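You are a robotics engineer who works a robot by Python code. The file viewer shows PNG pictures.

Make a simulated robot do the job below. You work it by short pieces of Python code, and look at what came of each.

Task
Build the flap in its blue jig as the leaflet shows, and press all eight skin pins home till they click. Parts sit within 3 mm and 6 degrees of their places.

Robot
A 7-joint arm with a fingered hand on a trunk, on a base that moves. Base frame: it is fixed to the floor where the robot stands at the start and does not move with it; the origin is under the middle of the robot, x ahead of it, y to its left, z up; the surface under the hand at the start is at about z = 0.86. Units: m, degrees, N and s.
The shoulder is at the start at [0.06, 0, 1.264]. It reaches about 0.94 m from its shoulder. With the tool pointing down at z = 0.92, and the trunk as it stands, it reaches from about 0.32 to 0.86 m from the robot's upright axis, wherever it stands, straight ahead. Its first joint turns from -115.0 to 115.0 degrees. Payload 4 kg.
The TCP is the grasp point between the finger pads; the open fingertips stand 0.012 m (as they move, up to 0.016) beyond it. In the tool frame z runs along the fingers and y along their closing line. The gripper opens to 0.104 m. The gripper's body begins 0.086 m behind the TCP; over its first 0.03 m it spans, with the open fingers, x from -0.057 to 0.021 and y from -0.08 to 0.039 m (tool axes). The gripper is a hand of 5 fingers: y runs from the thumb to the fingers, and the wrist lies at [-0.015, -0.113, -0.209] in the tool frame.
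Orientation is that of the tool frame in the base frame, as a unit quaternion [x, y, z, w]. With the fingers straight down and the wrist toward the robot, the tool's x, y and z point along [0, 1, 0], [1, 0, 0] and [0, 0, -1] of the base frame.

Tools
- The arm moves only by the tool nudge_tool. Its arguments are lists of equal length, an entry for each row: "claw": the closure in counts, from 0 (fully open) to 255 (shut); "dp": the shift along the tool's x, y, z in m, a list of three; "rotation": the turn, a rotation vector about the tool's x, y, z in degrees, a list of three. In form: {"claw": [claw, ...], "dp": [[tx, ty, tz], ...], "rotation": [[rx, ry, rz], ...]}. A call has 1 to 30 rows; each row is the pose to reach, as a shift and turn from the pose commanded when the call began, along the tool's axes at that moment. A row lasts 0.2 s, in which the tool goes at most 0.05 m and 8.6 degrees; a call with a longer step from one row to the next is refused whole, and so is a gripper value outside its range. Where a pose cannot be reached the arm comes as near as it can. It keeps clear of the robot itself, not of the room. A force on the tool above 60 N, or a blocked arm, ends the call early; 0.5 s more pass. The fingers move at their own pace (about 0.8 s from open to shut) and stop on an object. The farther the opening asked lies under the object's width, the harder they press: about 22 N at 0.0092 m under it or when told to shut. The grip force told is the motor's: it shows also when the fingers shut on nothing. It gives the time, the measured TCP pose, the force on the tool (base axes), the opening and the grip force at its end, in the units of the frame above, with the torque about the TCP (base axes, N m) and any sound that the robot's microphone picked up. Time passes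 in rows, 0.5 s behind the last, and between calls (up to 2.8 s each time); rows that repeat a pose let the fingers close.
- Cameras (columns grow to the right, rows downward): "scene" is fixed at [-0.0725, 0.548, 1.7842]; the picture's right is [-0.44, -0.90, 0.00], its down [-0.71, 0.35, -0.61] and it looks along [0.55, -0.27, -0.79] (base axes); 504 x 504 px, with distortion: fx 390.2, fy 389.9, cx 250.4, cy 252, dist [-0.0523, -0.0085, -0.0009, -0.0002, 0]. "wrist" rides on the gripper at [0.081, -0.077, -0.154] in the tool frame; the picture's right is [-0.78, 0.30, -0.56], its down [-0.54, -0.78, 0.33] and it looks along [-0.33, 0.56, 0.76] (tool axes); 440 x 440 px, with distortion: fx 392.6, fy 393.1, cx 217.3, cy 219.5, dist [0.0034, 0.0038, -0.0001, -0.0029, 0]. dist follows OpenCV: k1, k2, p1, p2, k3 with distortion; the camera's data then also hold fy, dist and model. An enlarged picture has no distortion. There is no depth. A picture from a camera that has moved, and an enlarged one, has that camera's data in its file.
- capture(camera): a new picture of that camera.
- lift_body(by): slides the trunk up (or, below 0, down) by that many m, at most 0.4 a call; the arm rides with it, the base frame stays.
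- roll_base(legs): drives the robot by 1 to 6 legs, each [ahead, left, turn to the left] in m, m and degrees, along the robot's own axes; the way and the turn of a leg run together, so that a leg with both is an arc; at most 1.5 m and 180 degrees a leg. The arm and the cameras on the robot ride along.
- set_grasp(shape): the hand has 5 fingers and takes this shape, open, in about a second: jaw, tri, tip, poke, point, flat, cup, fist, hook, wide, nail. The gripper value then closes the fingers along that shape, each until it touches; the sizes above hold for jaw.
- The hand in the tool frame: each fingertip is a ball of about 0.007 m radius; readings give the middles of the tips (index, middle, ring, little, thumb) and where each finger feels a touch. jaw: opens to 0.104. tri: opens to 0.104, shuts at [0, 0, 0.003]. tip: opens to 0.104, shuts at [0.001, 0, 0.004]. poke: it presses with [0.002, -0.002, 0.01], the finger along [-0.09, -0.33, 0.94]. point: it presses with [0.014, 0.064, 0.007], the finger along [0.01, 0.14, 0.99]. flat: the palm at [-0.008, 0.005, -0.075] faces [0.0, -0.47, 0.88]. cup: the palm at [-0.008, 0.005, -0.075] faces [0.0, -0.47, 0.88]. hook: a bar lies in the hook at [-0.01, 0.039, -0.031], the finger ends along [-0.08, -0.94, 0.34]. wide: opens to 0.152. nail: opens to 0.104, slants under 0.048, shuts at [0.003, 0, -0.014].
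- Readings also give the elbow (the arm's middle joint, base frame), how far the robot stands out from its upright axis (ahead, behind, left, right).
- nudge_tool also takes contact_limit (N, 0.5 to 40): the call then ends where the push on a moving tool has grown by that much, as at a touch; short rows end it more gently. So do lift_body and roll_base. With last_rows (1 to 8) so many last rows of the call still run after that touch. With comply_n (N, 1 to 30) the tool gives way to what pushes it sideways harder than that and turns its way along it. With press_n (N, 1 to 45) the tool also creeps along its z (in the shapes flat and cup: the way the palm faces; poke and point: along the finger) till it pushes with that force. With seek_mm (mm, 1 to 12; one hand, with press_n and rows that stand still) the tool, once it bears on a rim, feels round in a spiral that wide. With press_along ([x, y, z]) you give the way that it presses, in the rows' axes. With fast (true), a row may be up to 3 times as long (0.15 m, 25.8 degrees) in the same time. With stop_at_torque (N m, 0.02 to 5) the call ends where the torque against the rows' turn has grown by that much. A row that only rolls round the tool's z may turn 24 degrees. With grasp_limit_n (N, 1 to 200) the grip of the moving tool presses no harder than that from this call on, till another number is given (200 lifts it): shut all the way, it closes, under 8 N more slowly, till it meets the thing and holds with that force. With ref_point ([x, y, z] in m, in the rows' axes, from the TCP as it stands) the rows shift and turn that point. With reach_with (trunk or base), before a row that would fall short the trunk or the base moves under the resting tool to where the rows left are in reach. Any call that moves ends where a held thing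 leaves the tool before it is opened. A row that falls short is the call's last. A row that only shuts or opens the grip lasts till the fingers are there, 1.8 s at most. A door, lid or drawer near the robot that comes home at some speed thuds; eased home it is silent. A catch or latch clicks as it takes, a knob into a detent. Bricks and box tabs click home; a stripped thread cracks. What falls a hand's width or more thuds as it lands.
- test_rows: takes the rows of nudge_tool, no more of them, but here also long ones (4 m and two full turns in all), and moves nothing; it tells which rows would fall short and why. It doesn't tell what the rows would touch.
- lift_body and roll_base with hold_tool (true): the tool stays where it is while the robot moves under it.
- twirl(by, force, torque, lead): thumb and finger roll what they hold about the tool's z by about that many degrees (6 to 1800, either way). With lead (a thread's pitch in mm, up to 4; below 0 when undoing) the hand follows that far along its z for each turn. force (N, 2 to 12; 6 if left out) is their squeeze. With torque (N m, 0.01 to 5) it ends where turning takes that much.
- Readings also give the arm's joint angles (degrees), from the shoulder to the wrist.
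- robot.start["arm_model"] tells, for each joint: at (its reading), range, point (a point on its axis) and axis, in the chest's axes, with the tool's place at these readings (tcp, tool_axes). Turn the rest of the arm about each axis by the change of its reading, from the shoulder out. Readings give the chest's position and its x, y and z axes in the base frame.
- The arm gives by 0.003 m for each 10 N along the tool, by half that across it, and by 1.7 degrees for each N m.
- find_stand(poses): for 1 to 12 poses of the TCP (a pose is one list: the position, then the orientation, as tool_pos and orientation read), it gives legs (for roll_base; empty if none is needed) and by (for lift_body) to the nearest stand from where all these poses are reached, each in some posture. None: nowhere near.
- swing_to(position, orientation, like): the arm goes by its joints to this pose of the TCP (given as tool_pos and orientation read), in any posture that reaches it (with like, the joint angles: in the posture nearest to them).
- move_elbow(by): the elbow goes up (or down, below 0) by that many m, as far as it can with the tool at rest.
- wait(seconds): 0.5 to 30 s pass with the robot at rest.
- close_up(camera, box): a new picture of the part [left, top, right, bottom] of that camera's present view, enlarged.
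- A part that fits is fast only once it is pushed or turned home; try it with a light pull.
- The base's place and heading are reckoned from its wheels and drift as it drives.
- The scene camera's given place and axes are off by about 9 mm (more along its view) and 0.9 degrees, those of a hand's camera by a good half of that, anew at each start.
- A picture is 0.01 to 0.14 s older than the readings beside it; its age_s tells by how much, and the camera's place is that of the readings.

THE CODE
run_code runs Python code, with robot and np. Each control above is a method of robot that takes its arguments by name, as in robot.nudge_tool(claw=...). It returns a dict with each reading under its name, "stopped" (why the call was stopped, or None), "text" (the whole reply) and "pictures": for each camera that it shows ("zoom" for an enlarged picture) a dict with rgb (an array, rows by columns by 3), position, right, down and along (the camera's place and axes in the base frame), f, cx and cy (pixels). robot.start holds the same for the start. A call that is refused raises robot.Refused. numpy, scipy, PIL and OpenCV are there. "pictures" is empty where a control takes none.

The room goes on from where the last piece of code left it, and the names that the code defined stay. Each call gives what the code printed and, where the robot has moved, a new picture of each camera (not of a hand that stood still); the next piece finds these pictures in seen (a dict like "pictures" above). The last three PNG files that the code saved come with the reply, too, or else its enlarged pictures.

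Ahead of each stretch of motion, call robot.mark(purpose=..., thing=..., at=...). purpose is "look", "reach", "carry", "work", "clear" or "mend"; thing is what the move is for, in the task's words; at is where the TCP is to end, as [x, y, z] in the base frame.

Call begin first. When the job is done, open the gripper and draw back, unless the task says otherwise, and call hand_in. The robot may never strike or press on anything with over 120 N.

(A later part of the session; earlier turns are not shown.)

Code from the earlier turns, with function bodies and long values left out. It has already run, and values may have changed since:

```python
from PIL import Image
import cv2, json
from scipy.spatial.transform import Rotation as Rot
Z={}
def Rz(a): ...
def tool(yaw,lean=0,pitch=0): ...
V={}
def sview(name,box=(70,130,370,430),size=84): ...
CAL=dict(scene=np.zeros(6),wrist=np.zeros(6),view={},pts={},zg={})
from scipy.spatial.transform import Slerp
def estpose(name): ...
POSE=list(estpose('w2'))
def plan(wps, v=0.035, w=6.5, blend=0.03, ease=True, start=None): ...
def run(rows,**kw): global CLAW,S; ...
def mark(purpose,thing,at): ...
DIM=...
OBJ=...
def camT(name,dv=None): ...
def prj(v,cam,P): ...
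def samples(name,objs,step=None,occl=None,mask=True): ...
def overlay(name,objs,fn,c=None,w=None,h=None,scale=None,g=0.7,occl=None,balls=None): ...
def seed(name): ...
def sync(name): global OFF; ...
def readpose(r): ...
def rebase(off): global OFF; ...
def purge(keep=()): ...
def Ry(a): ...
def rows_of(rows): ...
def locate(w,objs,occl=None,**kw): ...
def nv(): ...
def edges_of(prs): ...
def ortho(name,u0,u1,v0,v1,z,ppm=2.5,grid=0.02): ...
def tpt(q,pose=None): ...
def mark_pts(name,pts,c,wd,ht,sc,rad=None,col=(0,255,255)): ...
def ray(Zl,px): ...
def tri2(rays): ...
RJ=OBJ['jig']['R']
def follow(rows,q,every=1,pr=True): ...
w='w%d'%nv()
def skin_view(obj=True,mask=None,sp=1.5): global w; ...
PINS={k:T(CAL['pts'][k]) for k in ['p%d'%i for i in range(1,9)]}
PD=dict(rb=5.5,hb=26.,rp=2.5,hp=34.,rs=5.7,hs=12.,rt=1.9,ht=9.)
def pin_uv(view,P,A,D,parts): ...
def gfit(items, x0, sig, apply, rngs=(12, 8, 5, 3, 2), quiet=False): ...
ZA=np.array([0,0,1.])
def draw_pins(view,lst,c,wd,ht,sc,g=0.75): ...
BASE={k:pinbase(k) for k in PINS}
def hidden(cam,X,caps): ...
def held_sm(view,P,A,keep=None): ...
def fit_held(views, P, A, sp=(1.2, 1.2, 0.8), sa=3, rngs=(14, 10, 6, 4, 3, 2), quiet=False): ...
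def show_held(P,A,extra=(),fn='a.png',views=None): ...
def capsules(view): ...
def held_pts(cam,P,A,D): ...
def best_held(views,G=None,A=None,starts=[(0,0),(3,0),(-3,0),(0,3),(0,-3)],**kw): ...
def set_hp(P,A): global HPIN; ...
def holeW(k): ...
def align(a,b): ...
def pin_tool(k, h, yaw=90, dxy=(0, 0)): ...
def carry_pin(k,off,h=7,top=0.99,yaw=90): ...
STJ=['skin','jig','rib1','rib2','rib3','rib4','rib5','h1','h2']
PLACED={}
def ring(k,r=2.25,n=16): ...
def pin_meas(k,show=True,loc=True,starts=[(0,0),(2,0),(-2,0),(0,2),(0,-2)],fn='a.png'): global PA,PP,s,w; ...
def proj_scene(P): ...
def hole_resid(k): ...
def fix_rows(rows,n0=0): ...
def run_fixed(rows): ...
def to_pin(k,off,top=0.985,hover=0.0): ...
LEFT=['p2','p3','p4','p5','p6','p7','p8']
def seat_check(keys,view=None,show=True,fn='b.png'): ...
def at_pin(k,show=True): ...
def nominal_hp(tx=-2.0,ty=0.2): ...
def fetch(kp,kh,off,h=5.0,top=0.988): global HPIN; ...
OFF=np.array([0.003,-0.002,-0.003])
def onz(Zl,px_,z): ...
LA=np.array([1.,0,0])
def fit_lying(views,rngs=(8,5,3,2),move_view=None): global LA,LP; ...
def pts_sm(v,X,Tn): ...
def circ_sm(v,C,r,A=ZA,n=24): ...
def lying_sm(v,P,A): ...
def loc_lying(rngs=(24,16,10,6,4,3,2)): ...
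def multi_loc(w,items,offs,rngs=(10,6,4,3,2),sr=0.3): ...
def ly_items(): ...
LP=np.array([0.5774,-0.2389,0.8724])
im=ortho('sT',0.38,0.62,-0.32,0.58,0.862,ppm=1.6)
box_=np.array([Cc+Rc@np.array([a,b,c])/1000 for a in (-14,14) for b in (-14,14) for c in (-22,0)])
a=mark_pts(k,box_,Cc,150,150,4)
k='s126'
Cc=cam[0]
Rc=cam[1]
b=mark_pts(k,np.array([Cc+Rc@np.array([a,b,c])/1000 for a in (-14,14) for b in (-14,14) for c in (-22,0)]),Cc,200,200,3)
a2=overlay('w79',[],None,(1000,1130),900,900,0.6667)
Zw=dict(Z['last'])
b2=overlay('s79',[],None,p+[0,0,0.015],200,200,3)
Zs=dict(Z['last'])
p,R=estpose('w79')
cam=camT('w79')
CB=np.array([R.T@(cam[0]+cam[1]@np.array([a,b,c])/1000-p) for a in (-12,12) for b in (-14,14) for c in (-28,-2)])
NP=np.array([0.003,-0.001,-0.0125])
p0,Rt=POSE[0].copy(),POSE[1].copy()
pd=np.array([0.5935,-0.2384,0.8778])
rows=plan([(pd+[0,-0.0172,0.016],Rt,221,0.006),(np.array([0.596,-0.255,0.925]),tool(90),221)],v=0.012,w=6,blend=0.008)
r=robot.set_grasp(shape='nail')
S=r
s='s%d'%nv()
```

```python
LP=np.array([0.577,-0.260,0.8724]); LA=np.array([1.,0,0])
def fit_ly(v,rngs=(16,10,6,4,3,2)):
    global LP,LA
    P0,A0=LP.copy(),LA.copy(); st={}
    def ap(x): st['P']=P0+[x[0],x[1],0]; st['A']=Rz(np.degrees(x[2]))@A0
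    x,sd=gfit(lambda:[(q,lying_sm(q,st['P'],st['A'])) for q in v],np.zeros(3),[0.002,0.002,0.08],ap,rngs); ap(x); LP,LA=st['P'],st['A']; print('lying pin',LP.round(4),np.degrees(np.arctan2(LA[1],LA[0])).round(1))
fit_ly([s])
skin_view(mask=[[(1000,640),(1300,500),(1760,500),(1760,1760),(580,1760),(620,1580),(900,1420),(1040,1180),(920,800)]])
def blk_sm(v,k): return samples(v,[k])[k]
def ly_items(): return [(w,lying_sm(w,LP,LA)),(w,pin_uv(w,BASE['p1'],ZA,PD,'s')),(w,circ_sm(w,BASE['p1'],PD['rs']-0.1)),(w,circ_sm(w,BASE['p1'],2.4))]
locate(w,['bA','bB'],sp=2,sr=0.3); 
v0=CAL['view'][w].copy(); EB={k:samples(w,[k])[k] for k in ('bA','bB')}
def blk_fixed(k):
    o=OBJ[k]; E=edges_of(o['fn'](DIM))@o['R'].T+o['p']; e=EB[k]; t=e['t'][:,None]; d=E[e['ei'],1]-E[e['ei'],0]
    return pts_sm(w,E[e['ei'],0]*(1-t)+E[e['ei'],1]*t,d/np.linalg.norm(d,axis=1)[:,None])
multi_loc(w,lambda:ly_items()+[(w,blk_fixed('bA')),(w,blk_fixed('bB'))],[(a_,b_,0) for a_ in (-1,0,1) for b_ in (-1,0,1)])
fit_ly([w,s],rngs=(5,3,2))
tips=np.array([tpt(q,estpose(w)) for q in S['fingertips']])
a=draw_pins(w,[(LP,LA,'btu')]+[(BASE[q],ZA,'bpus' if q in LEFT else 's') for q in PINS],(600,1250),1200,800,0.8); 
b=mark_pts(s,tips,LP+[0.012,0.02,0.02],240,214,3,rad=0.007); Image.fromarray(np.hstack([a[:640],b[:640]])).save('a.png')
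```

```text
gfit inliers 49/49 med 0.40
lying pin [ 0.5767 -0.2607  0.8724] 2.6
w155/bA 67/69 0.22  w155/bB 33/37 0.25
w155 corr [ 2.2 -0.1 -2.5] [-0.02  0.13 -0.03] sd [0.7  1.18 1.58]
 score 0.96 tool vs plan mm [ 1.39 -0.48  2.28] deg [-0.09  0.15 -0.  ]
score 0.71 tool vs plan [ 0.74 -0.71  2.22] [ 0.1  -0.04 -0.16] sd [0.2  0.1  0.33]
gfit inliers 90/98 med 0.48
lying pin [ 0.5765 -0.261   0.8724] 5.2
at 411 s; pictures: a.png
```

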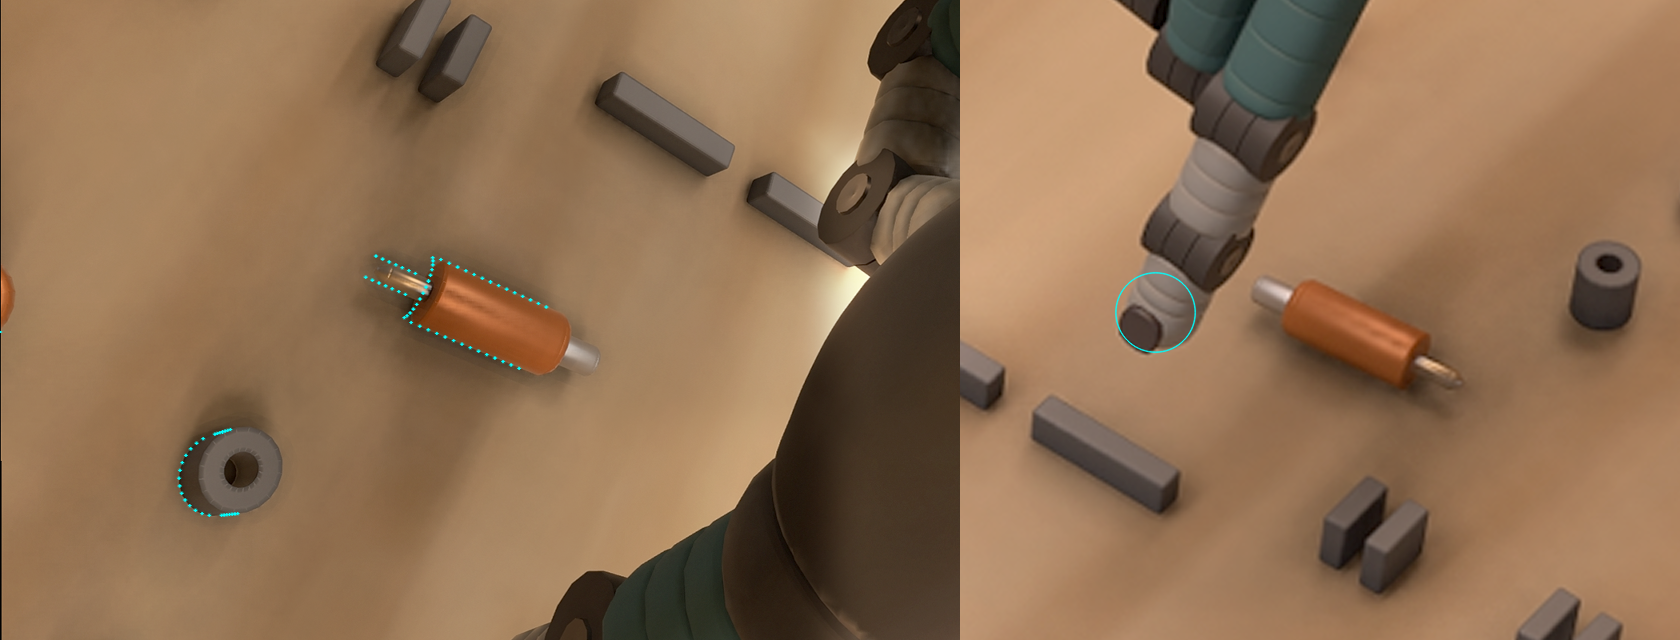

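```python
s='s%d'%nv(); sview(s,(262,170,352,260),size=45); V[s]['mask']=[]; fit_ly([s],rngs=(8,5,3,2))
mk=V[w]['mask']; sync(w); skin_view(mask=mk); fit_ly([w],rngs=(8,5,3,2)); fit_ly([w,s],rngs=(4,3,2))
a=draw_pins(w,[(LP,LA,'btu')],LP+LA*0.012,400,300,2); b=draw_pins(s,[(LP,LA,'btu')],LP+LA*0.012,133,100,6); Image.fromarray(np.hstack([a[:600],b[:600]])).save('a.png'); print(POSE[0],OFF)
```

```text
gfit inliers 48/51 med 0.41
lying pin [ 0.5768 -0.2609  0.8724] 3.8
gfit inliers 44/45 med 0.39
lying pin [ 0.5765 -0.261   0.8724] 5.5
gfit inliers 91/95 med 0.44
lying pin [ 0.5765 -0.261   0.8724] 5.4
[ 0.5967 -0.2557  0.9272] [ 0.0015 -0.0003 -0.0025]
at 416 s; pictures: a.png
```

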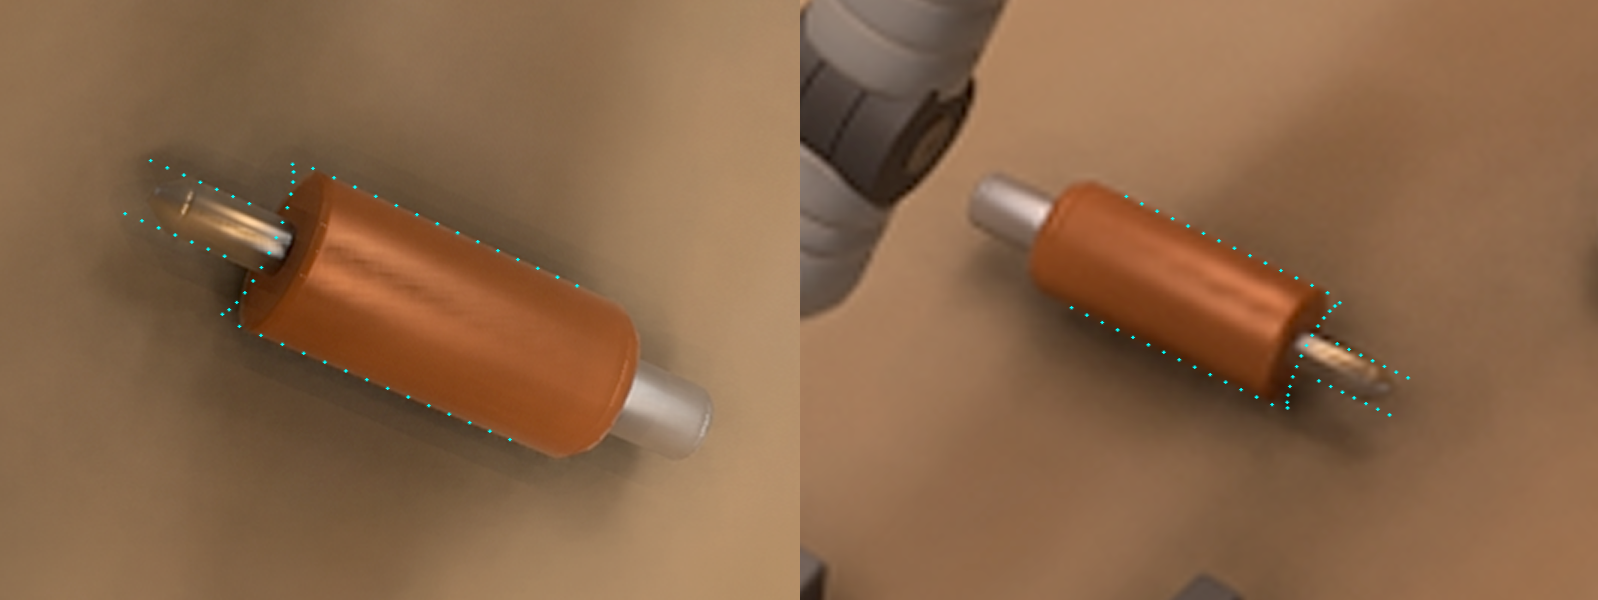

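```python
NM=np.array([0.0028,-0.0012,-0.0142]); HN=0.0175
def nail_pose(h):
    Rn=tool(90+np.degrees(np.arctan2(LA[1],LA[0]))); c=LP+LA*(HN+0.001); c[2]=0.8666+0.0077+h; return c-Rn@NM,Rn
pn,Rn=nail_pose(0.004); mark('mend','dropped skin pin',pn)
rows=plan([(pn+[0,0,0.045],Rn,120,0.006),(pn+[0,0,0.022],Rn,205,0.009),(pn,Rn,208,0.007)],v=0.008,blend=0.004); print(len(rows),[(round(float(x[0][2]),3),x[2]) for x in rows])
r=run(rows)
skin_view(mask=[]); s='s'+w[1:]; sview(s,(262,170,352,260),size=45); V[s]['mask']=[]
tips=np.array([tpt(q,readpose(S)) for q in S['fingertips']])
a=draw_pins(w,[(LP,LA,'btu')]+[(BASE[q],ZA,'bpus' if q in LEFT else 's') for q in PINS],(700,1150),1300,1000,0.7); 
b=mark_pts(s,tips,LP+[0.012,0.0,0.01],200,175,4,rad=0.007); Image.fromarray(np.hstack([a[:700],b[:700]])).save('a.png')
```

```text
10 [(0.924, 20), (0.918, 60), (0.912, 100), (0.905, 136), (0.896, 170), (0.887, 204), (0.879, 206), (0.872, 207), (0.867, 208), (0.864, 208)]
t 418.7 | stopped: None | read-est mm [0.3 1.2 0.5] deg [-0.11  0.02  0.18] | at [ 0.5976 -0.2578  0.8641] | F [-0.3 -0.5  0.7] M [-0.03  0.03  0.02] | open 0.0186 grip 0.1
    fingertips: [[0.0033, 0.0167, -0.0132], [-0.0094, -0.0039, -0.0471], [-0.0247, -0.0072, -0.056], [-0.0362, -0.0076, -0.0621], [0.0018, -0.017, -0.0148]] | joint angles: [56.7, 74.0, 39.3, 66.6, -11.0, 72.0, -124.9] | joints allow a turn about the tool's z of: [360.0, -80.0]
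at 419 s; pictures: scene, wrist, a.png
```

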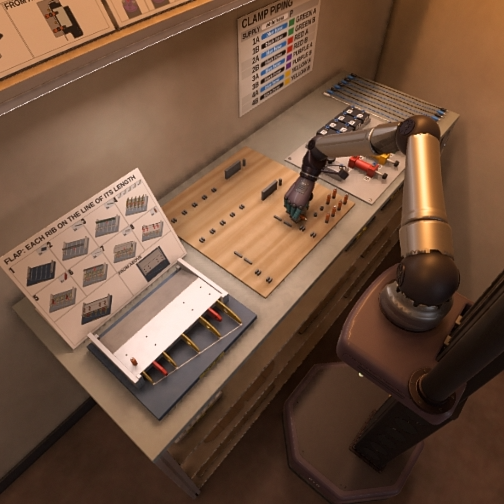

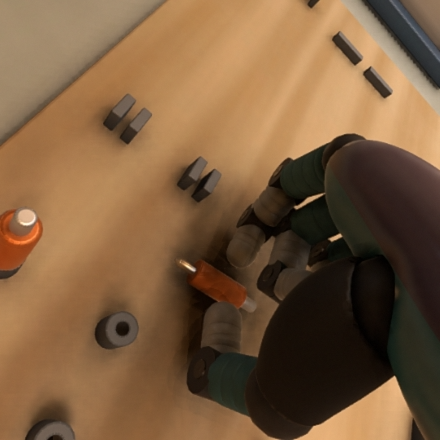

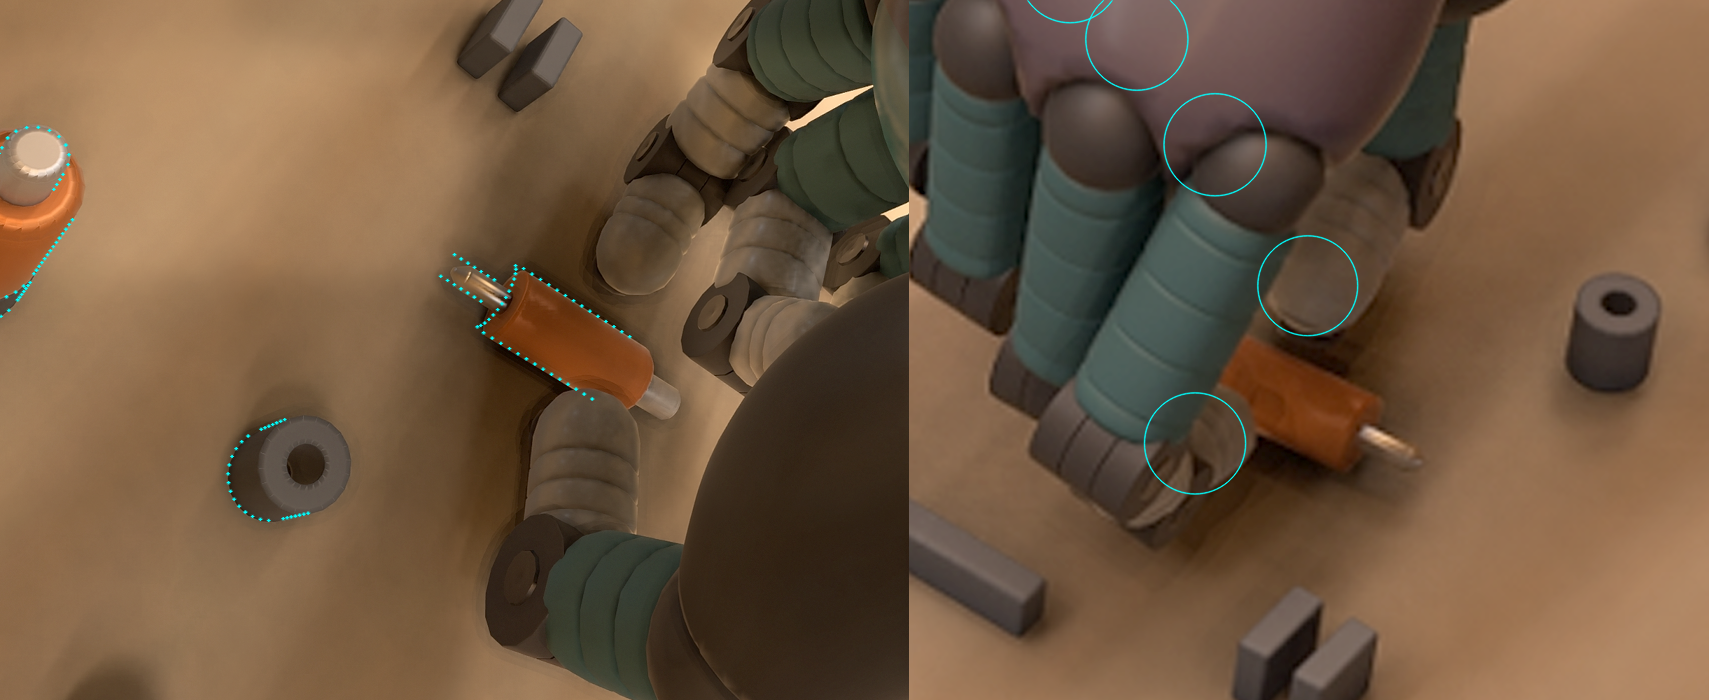

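```python
pc=POSE[0]+[0,-0.0008,0]
r=run([(pc,POSE[1],208)]*3,press_n=3)
r=run([(POSE[0],POSE[1],255)]*3,press_n=3,grasp_limit_n=5)
p0,Rt=POSE[0].copy(),POSE[1].copy()
r=run([(p0+[0,0,z/1000],Rt,255) for z in (5,13,21,29)])
skin_view(mask=[]); s='s'+w[1:]; sview(s,(262,170,352,260),size=45); V[s]['mask']=[]
P_=LP+LA*0.001+[0,0,0.027]
a=draw_pins(w,[(P_,LA,'btu')],(900,1160),480,360,2); b=draw_pins(s,[(P_,LA,'btu')],P_+LA*0.012,130,144,5); Image.fromarray(np.hstack([a,b])).save('a.png')
```

```text
t 419.7 | stopped: None | read-est mm [0. 0. 0.] deg [0. 0. 0.] | at [ 0.5985 -0.2582  0.8623] | F [ 0.  -0.1 -0.3] M [0.05 0.01 0.  ] | open 0.0185 grip 0.0
    mean force: [-0.22, -0.16, 0.23] | fingertips: [[0.0033, 0.0167, -0.0132], [-0.0094, -0.0039, -0.0471], [-0.0247, -0.0072, -0.056], [-0.0362, -0.0076, -0.0621], [0.0018, -0.017, -0.0148]] | joint angles: [56.6, 74.4, 39.2, 66.2, -11.0, 72.0, -125.0] | joints allow a turn about the tool's z of: [360.0, -80.0]
t 421.7 | stopped: None | read-est mm [0. 0. 0.] deg [0. 0. 0.] | at [ 0.5975 -0.259   0.8612] | F [-1.4  0.9  3.6] M [0.   0.01 0.02] | open 0.0062 grip 5.2
    mean force: [-1.11, -0.07, 4.07] | fingertips: [[0.0032, 0.0094, -0.015], [-0.0088, -0.0029, -0.0569], [-0.0262, -0.0058, -0.064], [-0.0356, -0.0056, -0.0694], [0.0032, -0.0117, -0.0152]] | touch: [[0.0031, 0.0031, -0.0129], -, -, -, [0.0027, -0.0075, -0.0135]] | joint angles: [56.5, 74.6, 39.1, 66.0, -11.1, 71.9, -125.1] | joints allow a turn about the tool's z of: [360.0, -80.0]
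t 423.0 | stopped: None | read-est mm [-0.5  2.1 -2.6] deg [0. 0. 0.] | at [ 0.5975 -0.259   0.8902] | F [-0.7  0.2 -0.1] M [ 0.03 -0.    0.05] | open 0.0054 grip 4.9
    fingertips: [[0.0044, 0.0089, -0.0127], [-0.0088, -0.0029, -0.0569], [-0.0262, -0.0058, -0.064], [-0.0356, -0.0056, -0.0694], [0.0024, -0.0129, -0.0155]] | touch: [[0.0024, 0.0041, -0.0134], -, -, -, [0.0034, -0.0071, -0.0131]] | joint angles: [57.2, 71.3, 40.0, 67.7, -10.2, 73.4, -124.1] | joints allow a turn about the tool's z of: [360.0, -80.0]
at 423 s; pictures: scene, wrist, a.png
```

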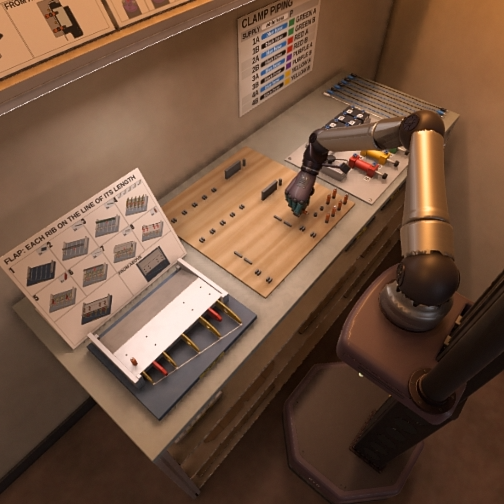

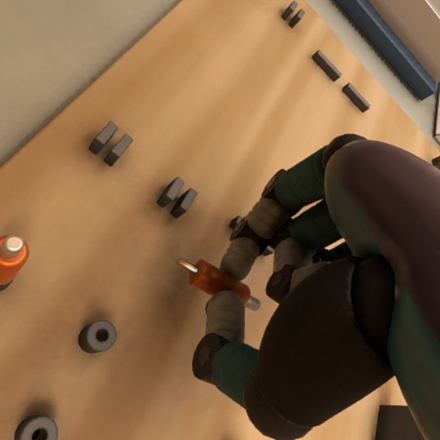

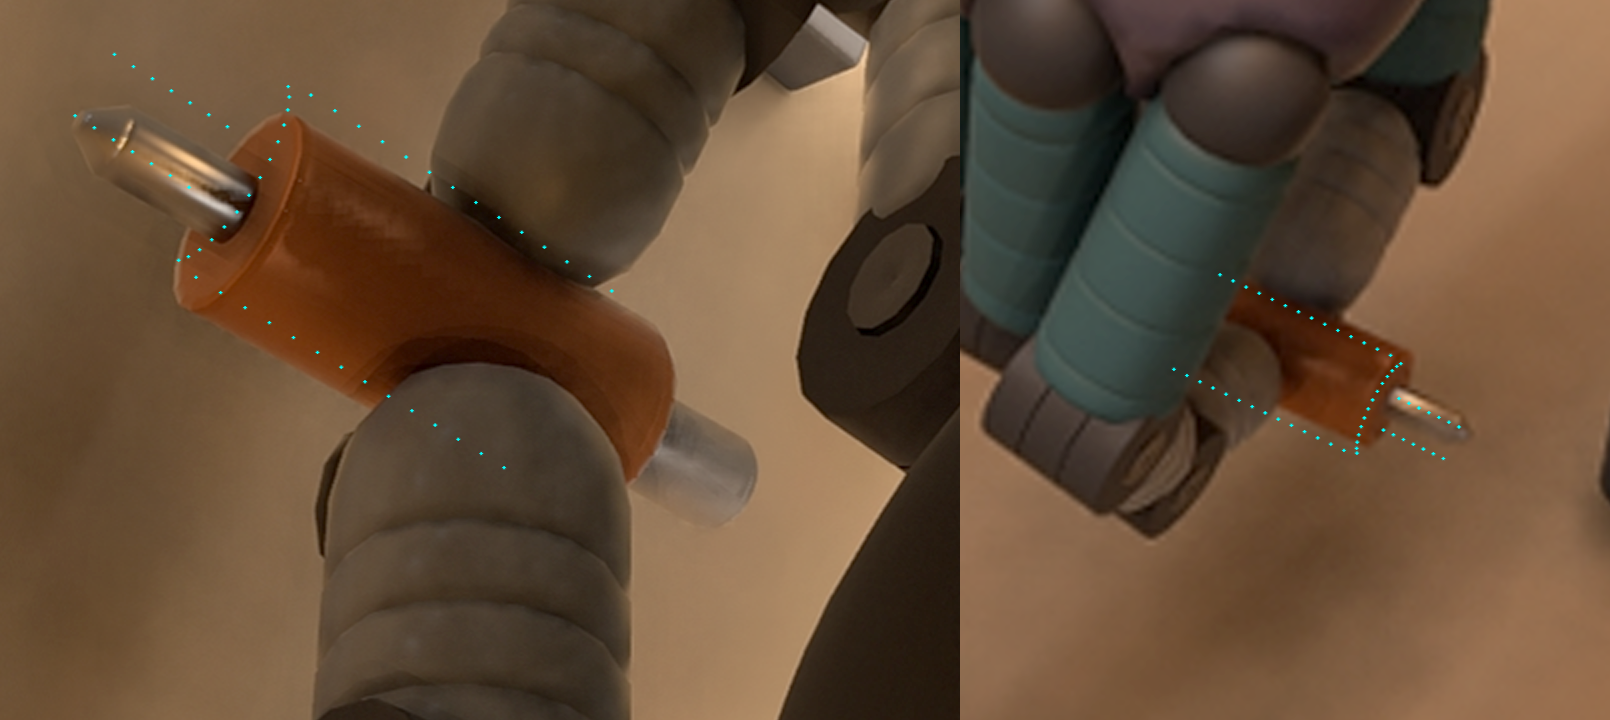

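```python
def side_pts(cam,P,A,D):
    c=cam[0]-P; cz=c@A; c=c-A*cz; L=np.linalg.norm(c); e1=c/L; e2=np.cross(A,e1); X=[]; Tn=[]
    def side(r0,h0,r1,h1,m):
        for sg in (1,-1):
            a=P+A*h0/1000+sg*e2*r0/1000; b=P+A*h1/1000+sg*e2*r1/1000
            for t in np.linspace(0,1,m): X.append(a+(b-a)*t); Tn.append((b-a)/np.linalg.norm(b-a))
    def arc(r,h,As):
        for a in np.radians(As): X.append(P+A*h/1000+r/1000*(np.cos(a)*e1+np.sin(a)*e2)); Tn.append(-np.sin(a)*e1+np.cos(a)*e2)
    side(D['rb'],1.5,D['rb'],23,16); side(D['rt'],-3,D['rt'],-7,7); side(D['rp'],28.5,D['rp'],32,5)
    near=np.linspace(-60,60,9); far=np.r_[np.linspace(105,140,4),np.linspace(220,255,4)]
    if cz<0: arc(D['rb']-0.2,D['hq'],far); arc(D['rp'],D['hp'],near); arc(D['rb']-0.05,D['hb']-D['hf'],near)
    else: arc(D['rb']-0.2,D['hq'],near); arc(D['rp'],D['hp'],180+near); arc(D['rb']-0.05,D['hb']-D['hf'],far)
    return np.array(X),np.array(Tn)
PD.update(hq=0.1,rt=1.75)
def capsules(view):
    St=V[view]['S']; F_=np.array(St['fingertips']); pose=POSE; m=lambda q:np.array(q)/1000
    i,md,t=F_[0],F_[1],F_[4]
    if St['shape']=='nail':
        C=[(i,i+m((-2,17,-2)),0.0074),(i+m((-2,17,-2)),i+m((0,27,-25)),0.0095),(t,t+m((-2,-25,-4)),0.008)]
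        if V[view]['cam']!='wrist': C+=[(i+m((0,27,-25)),m((12,28,-78)),0.011),(m((-9,27,-32)),m((-9,28,-78)),0.011),(m((-9,27,-32)),m((-9,0,-35)),0.009),(m((-27,23,-39)),m((-27,-2,-41)),0.009),(m((-43,15,-42)),m((-43,-5,-46)),0.009),(m((-43,15,-42)),m((-43,25,-80)),0.011),(m((-27,23,-39)),m((-27,27,-80)),0.011)]
    else:
        C=[(i,i+m((2,7,-15.5)),0.0074),(i+m((2,7,-15.5)),i+m((3,18,-39)),0.0095),(t,t+m((1,-12,-21)),0.0078)]
        if St['shape']=='tri': C+=[(md,md+m((0,17,-9)),0.0074),(md+m((0,17,-9)),md+m((1,27,-35)),0.0095)]
        if V[view]['cam']!='wrist': C+=[(t+m((1,-12,-21)),m((13,-38,-62)),0.0115)]
    return [(tpt(a,pose),tpt(b,pose),r_) for a,b,r_ in C]
def side_sm(v,P,A,keep=None):
    cam=camT(v); X,Tn=side_pts(cam,P,A,PD)
    if keep is None: return ~hidden(cam,X,capsules(v))
    return pts_sm(v,X[keep],Tn[keep])
def fit_side(views,P,A,dims=(),sp=1.0,sa=4,rngs=(14,10,6,4,3,2)):
    G=P+A*HN; st={}; e1=np.cross(A,[0.1,0.9,0.2]); e1/=np.linalg.norm(e1); e2=np.cross(A,e1); D0=dict(PD)
    def ap(x):
        st['A']=Rot.from_rotvec(x[3]*e1+x[4]*e2).as_matrix()@A; st['P']=G+x[:3]-st['A']*HN
        for i,d in enumerate(dims): PD[d]=D0[d]+x[5+i]*1000
    keep={v:side_sm(v,P,A) for v in views}
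    x,sd=gfit(lambda:[(v,side_sm(v,st['P'],st['A'],keep[v])) for v in views if keep[v].sum()],np.zeros(5+len(dims)),np.r_[[sp/1000]*3,np.radians([sa,sa]),[0.0004]*len(dims)],ap,rngs); ap(x)
    P,A=st['P'],st['A']; Rt=POSE[1].T; print('grip pt',(Rt@(P+A*HN-POSE[0])*1000).round(2),'axis',(Rt@A).round(3),'tip',(Rt@(P-A*PD['ht']/1000-POSE[0])*1000).round(2),'sd',(sd[:3]*1000).round(2),np.degrees(sd[3:5]).round(1),{d:round(float(PD[d]),2) for d in dims}); return P,A
def show_side(P,A,extra=(),fn='a.png'):
    ims=[]
    for v,(wd,ht,sc) in zip((w,s),((480,400,1.8),(130,144,5))):
        im=overlay(v,[],None,P+A*0.008,wd,ht,sc,g=0.65); off=Z['last']['off']; cam=camT(v); kp=side_sm(v,P,A)
        if kp.sum():
            for p in side_sm(v,P,A,kp)['uv']*sc+off: cv2.circle(im,tuple(np.round(p*16).astype(int).tolist()),20,(0,255,255),-1,cv2.LINE_AA,4)
        for X,col in [(np.array([P-A*PD['ht']/1000]),(0,255,0))]+[(e,(255,0,255)) for e in extra]:
            for p in prj(V[v],cam,X)[0]*sc+off: cv2.circle(im,tuple(np.round(p*16).astype(int).tolist()),24,col,-1,cv2.LINE_AA,4)
        ims.append(im[:720])
    Image.fromarray(np.hstack(ims)).save(fn)
POSE[:]=[readpose(S)[0],POSE[1]]; seed(w); V[w]['mask']=[[(690,1000),(1300,500),(1760,500),(1760,1760),(760,1760)]]
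def sock_items(ks,pins=()): return [x for k in ks for x in ((w,pin_uv(w,BASE[k],ZA,PD,'s')),(w,circ_sm(w,BASE[k],PD['rs']-0.1)),(w,circ_sm(w,BASE[k],2.4)))]+[(w,pin_uv(w,BASE[k],ZA,PD,'bpus')) for k in pins]
multi_loc(w,lambda:sock_items(['p1','p2'],['p5']),[(a_,b_,0) for a_ in (-1,0,1) for b_ in (-1,0,1)]); sync(w); V[w]['mask']=[]
A0=-POSE[1][:,0]; PP,PA=fit_side([w,s],tpt([0.003,-0.002,-0.0127])-A0*HN,A0,rngs=(24,14,10,6,4,3,2))
PP,PA=fit_side([w,s],PP,PA,dims=['rt','hq'],rngs=(5,3,2)); show_side(PP,PA)
```

```text
score 0.74 tool vs plan [ 0.05 -1.08 -0.43] [ 0.29  0.07 -0.07] sd [0.08 0.06 0.23]
gfit inliers 90/98 med 0.38
grip pt [  1.96  -2.55 -12.43] axis [-0.999  0.033 -0.042] tip [ 29.92  -3.46 -11.25] sd [0.13 0.14 0.22] [0.3 0.8] {}
gfit inliers 94/105 med 0.46
grip pt [  1.87  -2.53 -12.37] axis [-0.998  0.037 -0.042] tip [ 29.83  -3.58 -11.2 ] sd [0.26 0.18 0.28] [0.3 1.1] {'rt': 1.66, 'hq': 0.05}
at 423 s; pictures: a.png
```

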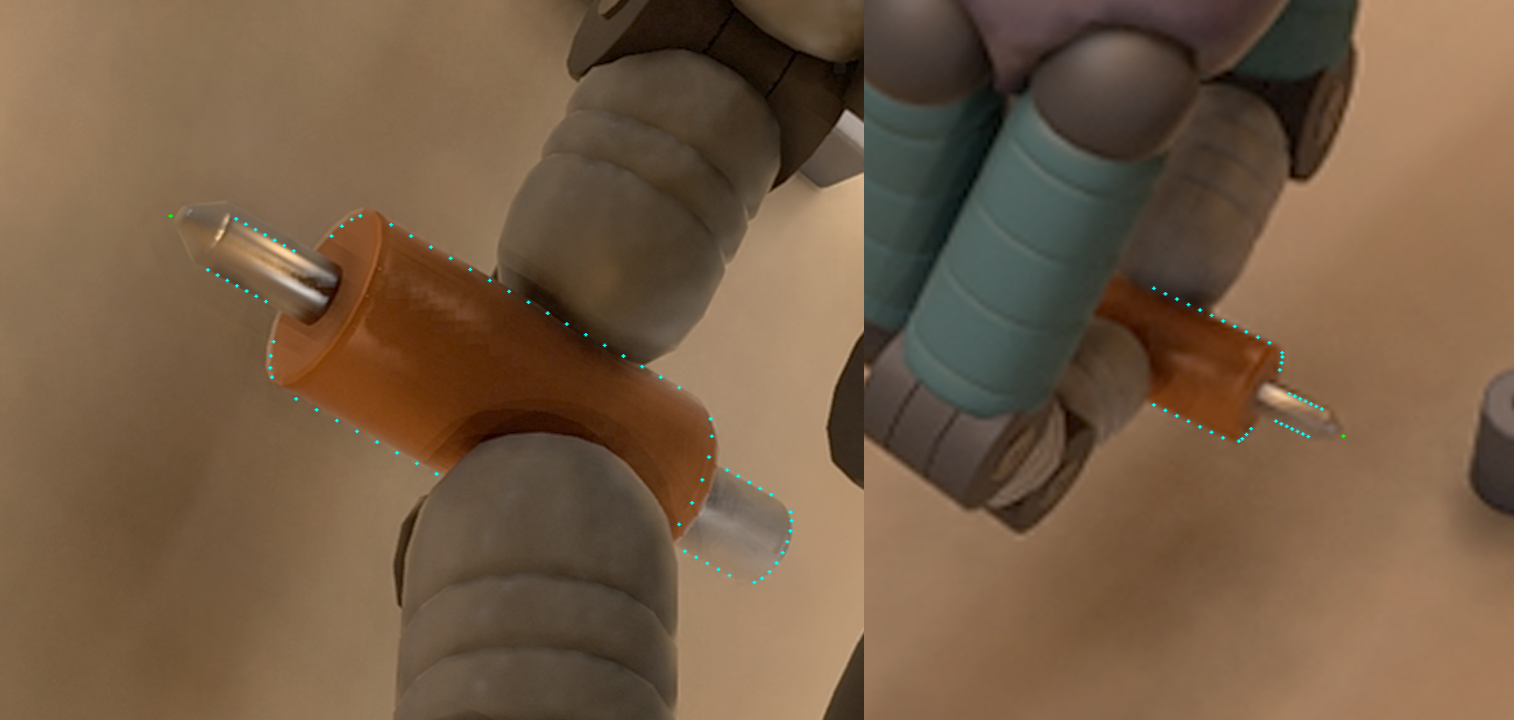

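```python
PD['ht']=10.0; set_hp(PP,PA)
def side_tool(k,h,lp=75,yw=15,dxy=(0,0)):
    R=Rz(-yw)@Ry(-lp)@tool(90)
    # take out the pin's sideways skew
    a=R@HPIN[1]; ly=Rz(-yw)[:,1]; R=align(a,(a-ly*(a@ly))/np.linalg.norm(a-ly*(a@ly)))@R
    tip=HPIN[0]-HPIN[1]*PD['ht']/1000; return holeW(k)+RJ@np.array([dxy[0],dxy[1],h])/1000-R@tip,R
def cam_clear(rows):
    m=9
    for p,R,_ in rows:
        for c in CB@R.T+p:
            top=0.862
            if c[0]>0.455 and 0.11<c[1]<0.49: top=0.881 if c[0]<0.475 else 0.927
            if c[0]>0.48 and c[1]<0.07: top=0.915
            m=min(m,np.hypot(max(0.417-c[0],0),max(c[2]-top,0)))
    return round(float(m),3)
rebase(np.array([-0.003,0.0005,-0.0015])); p0=POSE[0].copy(); ph,Rh=side_tool(2,10)
sl_=Slerp([0,1],Rot.from_matrix(np.array([POSE[1],Rh]))); mark('mend','dropped skin pin',ph)
rows=plan([(p0+[0,0.02,0.06],sl_(0.02).as_matrix(),255,0.02),(np.array([0.60,0.03,0.985]),sl_(0.5).as_matrix(),255),(ph+[0,-0.04,0.035],sl_(0.97).as_matrix(),255),(ph,Rh,255,0.012)],v=0.04,w=6,blend=0.04)
print(len(rows),'camera',cam_clear(rows),'seated',cam_clear([side_tool(2,-12)+(255,)]),'pin tilt',np.degrees(Rh@HPIN[1]).round(1)); follow(rows,np.array(S['joint angles']),5)
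print('pin tip z',[round(float((p+R@(HPIN[0]-HPIN[1]*0.01))[2]),3) for p,R,_ in rows]); print([round(float(x[0][1]),2) for x in rows])
print(robot.test_rows(**rows_of(rows+[side_tool(2,-12)+(255,)]))['text'][:300])
```

```text
23 camera 0.033 seated 0.013 pin tilt [12.1 -3.2 55.9]
0 [ 0.592 -0.253  0.898] [  58.   71.   40.   69.  -10.   73. -124.] 0.0 0.0 elbow [ 0.33 -0.3   1.3 ] wrist [ 0.62 -0.37  1.11]
5 [ 0.595 -0.143  0.961] [  64.   56.   50.   97.   -4.   48. -122.] 0.0 0.0 elbow [ 0.28 -0.28  1.38] wrist [ 0.56 -0.25  1.17]
10 [0.601 0.056 0.985] [  54.   52.   60.  128.    1.  -11. -120.] 0.0 0.0 elbow [ 0.32 -0.25  1.4 ] wrist [ 0.47 -0.04  1.16]
15 [0.61  0.256 0.988] [   7.   66.   54.  123.   12.  -68. -125.] 0.0 0.0 elbow [ 0.48 -0.06  1.33] wrist [0.41 0.19 1.09]
20 [0.613 0.355 0.963] [ -13.   77.   51.  106.   11.  -82. -129.] 0.0 0.0 elbow [0.49 0.05 1.26] wrist [0.39 0.3  1.03]
22 [0.613 0.366 0.953] [ -15.   79.   50.  103.   11.  -83. -129.] 0.0 0.0 elbow [0.49 0.06 1.25] wrist [0.39 0.31 1.02]
pin tip z [0.909, 0.928, 0.947, 0.96, 0.963, 0.965, 0.968, 0.97, 0.973, 0.975, 0.975, 0.973, 0.971, 0.969, 0.967, 0.966, 0.965, 0.961, 0.953, 0.945, 0.937, 0.931, 0.928]
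[-0.25, -0.25, -0.24, -0.22, -0.18, -0.14, -0.1, -0.06, -0.02, 0.02, 0.06, 0.1, 0.14, 0.18, 0.22, 0.26, 0.3, 0.33, 0.34, 0.35, 0.36, 0.36, 0.37]
every row is in reach
fingertips at the last pose, as now bent (base frame): [[0.385, 0.6, 0.93], [0.349, 0.58, 0.953], [0.347, 0.576, 0.97], [0.345, 0.576, 0.982], [0.386, 0.578, 0.931]]
at 423 s; pictures: scene, wrist
```

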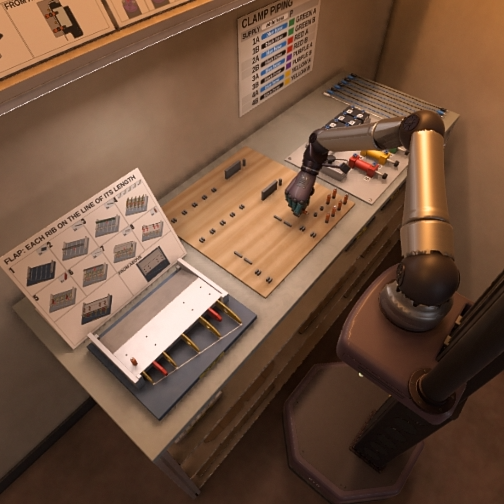

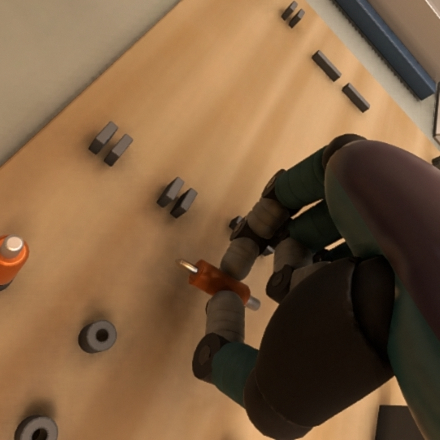

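```python
r=run_fixed(rows)
POSE[:]=[readpose(S)[0],POSE[1]]
skin_view(mask=[]); s='s'+w[1:]; sview(s,(105,295,215,395),size=55); V[s]['mask']=[]
P_,A_2=tpt(HPIN[0]),POSE[1]@HPIN[1]
overlay(w,STJ+['silver'],'a.png',None,None,None,0.62,g=0.65)
Image.fromarray(draw_pins(s,[(P_,A_2,'bpu')],P_,420,360,2.2)).save('b.png')
```

```text
landing error removed mm [-0.2 -1.1 -3.2]
t 429.1 | stopped: None | read-est mm [ 0.6 -1.5 -3.4] deg [-0.24 -0.09 -0.  ] | at [0.6135 0.3667 0.9566] | F [-0.5  0.9 -0.1] M [-0.01 -0.05 -0.01] | open 0.0059 grip 5.1
    fingertips: [[0.0043, 0.0087, -0.0143], [-0.0088, -0.0029, -0.0569], [-0.0247, -0.0048, -0.0638], [-0.0356, -0.0056, -0.0694], [0.0033, -0.013, -0.016]] | touch: [[0.0018, 0.0024, -0.0111], -, -, -, [0.003, -0.0065, -0.0135]] | joint angles: [-16.1, 77.0, 48.2, 103.2, 12.4, -81.9, -126.8] | joints allow a turn about the tool's z of: [60.0, -50.0]
   lands read-est [ 0.7 -0.5 -0.2]
at 429 s; pictures: scene, wrist, a.png, b.png
```

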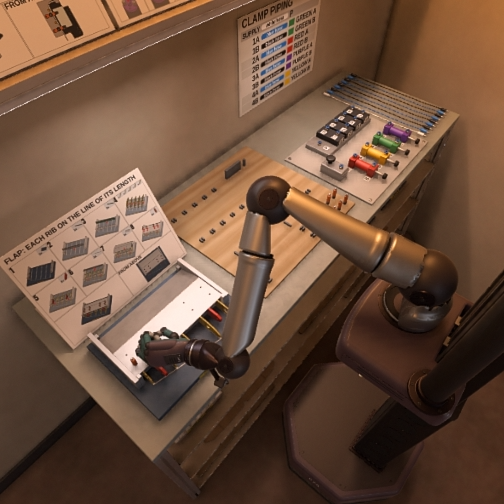

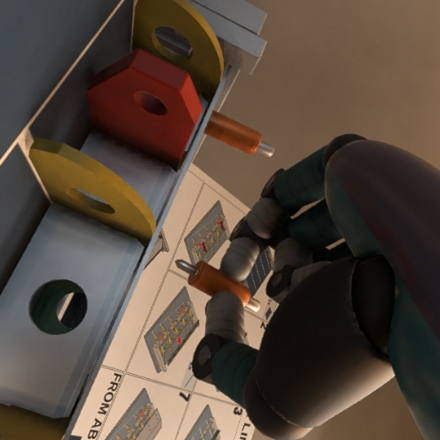

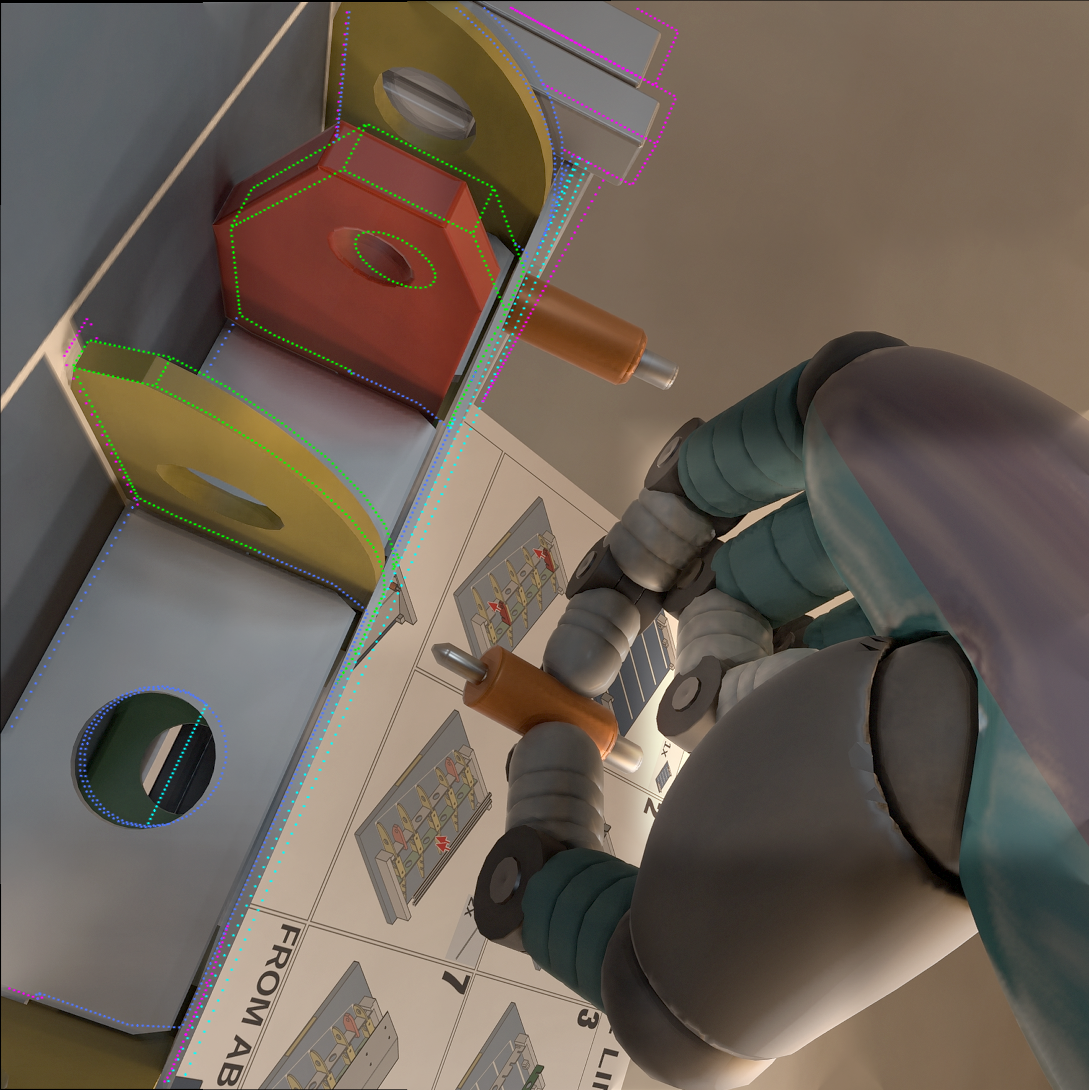

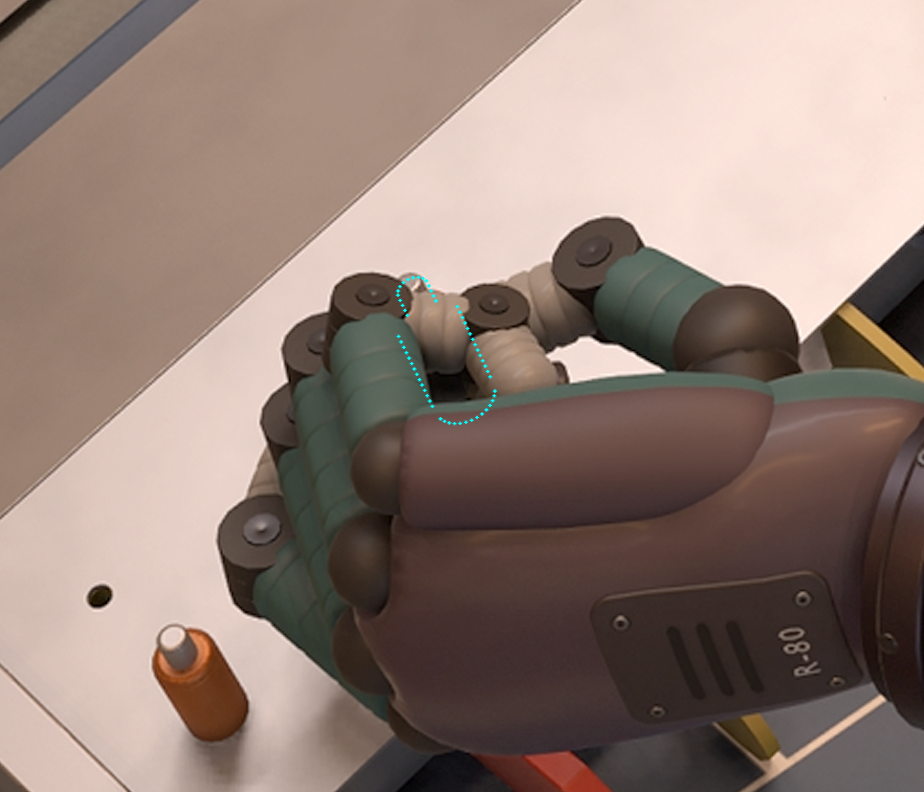

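```python
SIDEM=[[(680,1020),(900,900),(1050,660),(1300,500),(1760,500),(1760,1760),(760,1760),(760,1200)]]
def side_meas(k,new=True,show=True):
    global w,s,PP,PA
    if new:
        POSE[:]=[readpose(S)[0],POSE[1]]; skin_view(mask=SIDEM); s='s'+w[1:]; sview(s,(125,320,185,380),size=60); V[s]['mask']=[]
    V[w]['mask']=SIDEM
    locate(w,['skin','jig','silver','rib1','rib3','rib5','h1'],sp=2,sr=0.35,occl=['green']); sync(w); V[w]['mask']=[]
    PP,PA=fit_side([w],tpt(HPIN[0]),POSE[1]@HPIN[1],sp=0.7,sa=3,rngs=(20,14,10,6,4,3,2)); set_hp(PP,PA)
    e=RJ.T@(PP-PA*PD['ht']/1000-holeW(k))*1000; print('tip rel hole',e.round(2),'tilt',np.degrees(RJ.T@PA)[:2].round(1),'OFF',OFF.round(4))
    if show:
        show_side(PP,PA,[ring(k)]); im=overlay(w,['skin','jig','silver','rib1','rib3','rib5','h1'],None,(600,880),1200,1760,0.6,g=0.65); off=Z['last']['off']
        for q in PLACED.values():
            for p in side_sm(w,q,RJ[:,2],np.ones(len(side_pts(camT(w),q,RJ[:,2],PD)[0]),bool))['uv']*0.6+off: cv2.circle(im,tuple(np.round(p*16).astype(int).tolist()),16,(0,255,255),-1,cv2.LINE_AA,4)
        Image.fromarray(im).save('b.png')
    purge([w,s]); return e
e=side_meas(2,new=False)
```

```text
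w160/skin 375/406 0.41  w160/jig 136/215 0.90  w160/silver 325/461 0.25  w160/rib1 157/209 0.66  w160/rib3 57/111 0.83  w160/rib5 24/35 0.43  w160/h1 63/234 1.25
w160 corr [-3.9  0.7 -0.2] [0.54 0.06 0.57] sd [0.05 0.07 0.02]
 score 0.73 tool vs plan mm [-0.89  0.44  1.58] deg [ 0.39 -0.1   0.56]
gfit inliers 52/66 med 0.50
grip pt [  1.92  -2.8  -12.25] axis [-0.998  0.027 -0.052] tip [ 29.37  -3.55 -10.81] sd [0.51 0.1  0.15] [0.4 1.1] {}
tip rel hole [ 0.24 -0.13 11.2 ] tilt [11.1 -3.9] OFF [-0.0039  0.0007 -0.0002]
at 429 s; pictures: a.png, b.png
```

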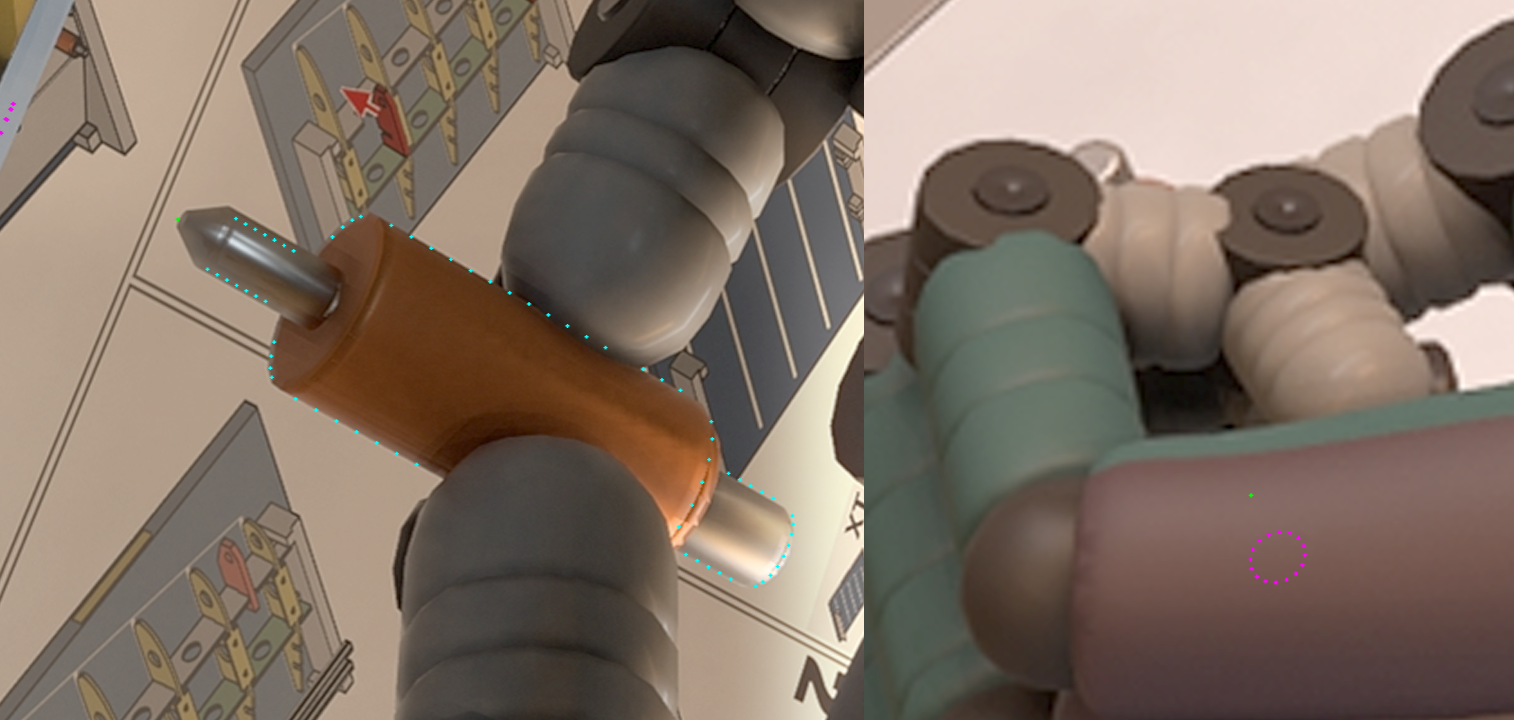

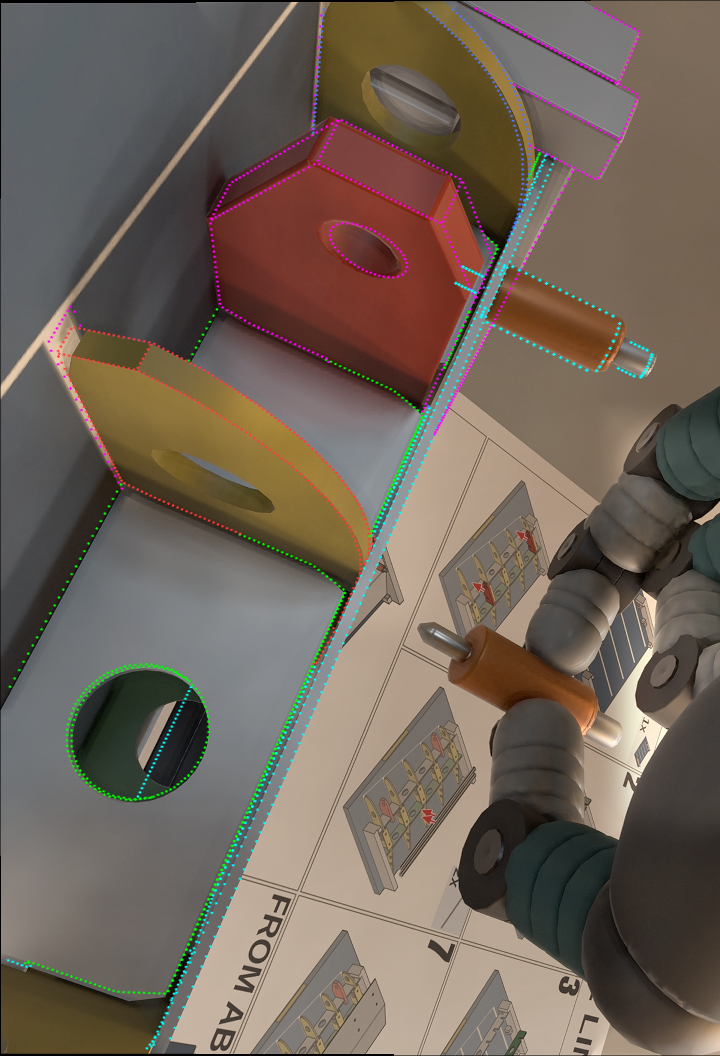

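View /tmp/a.png

```text
The path /tmp/a.png does not exist. Please provide a valid path.
```

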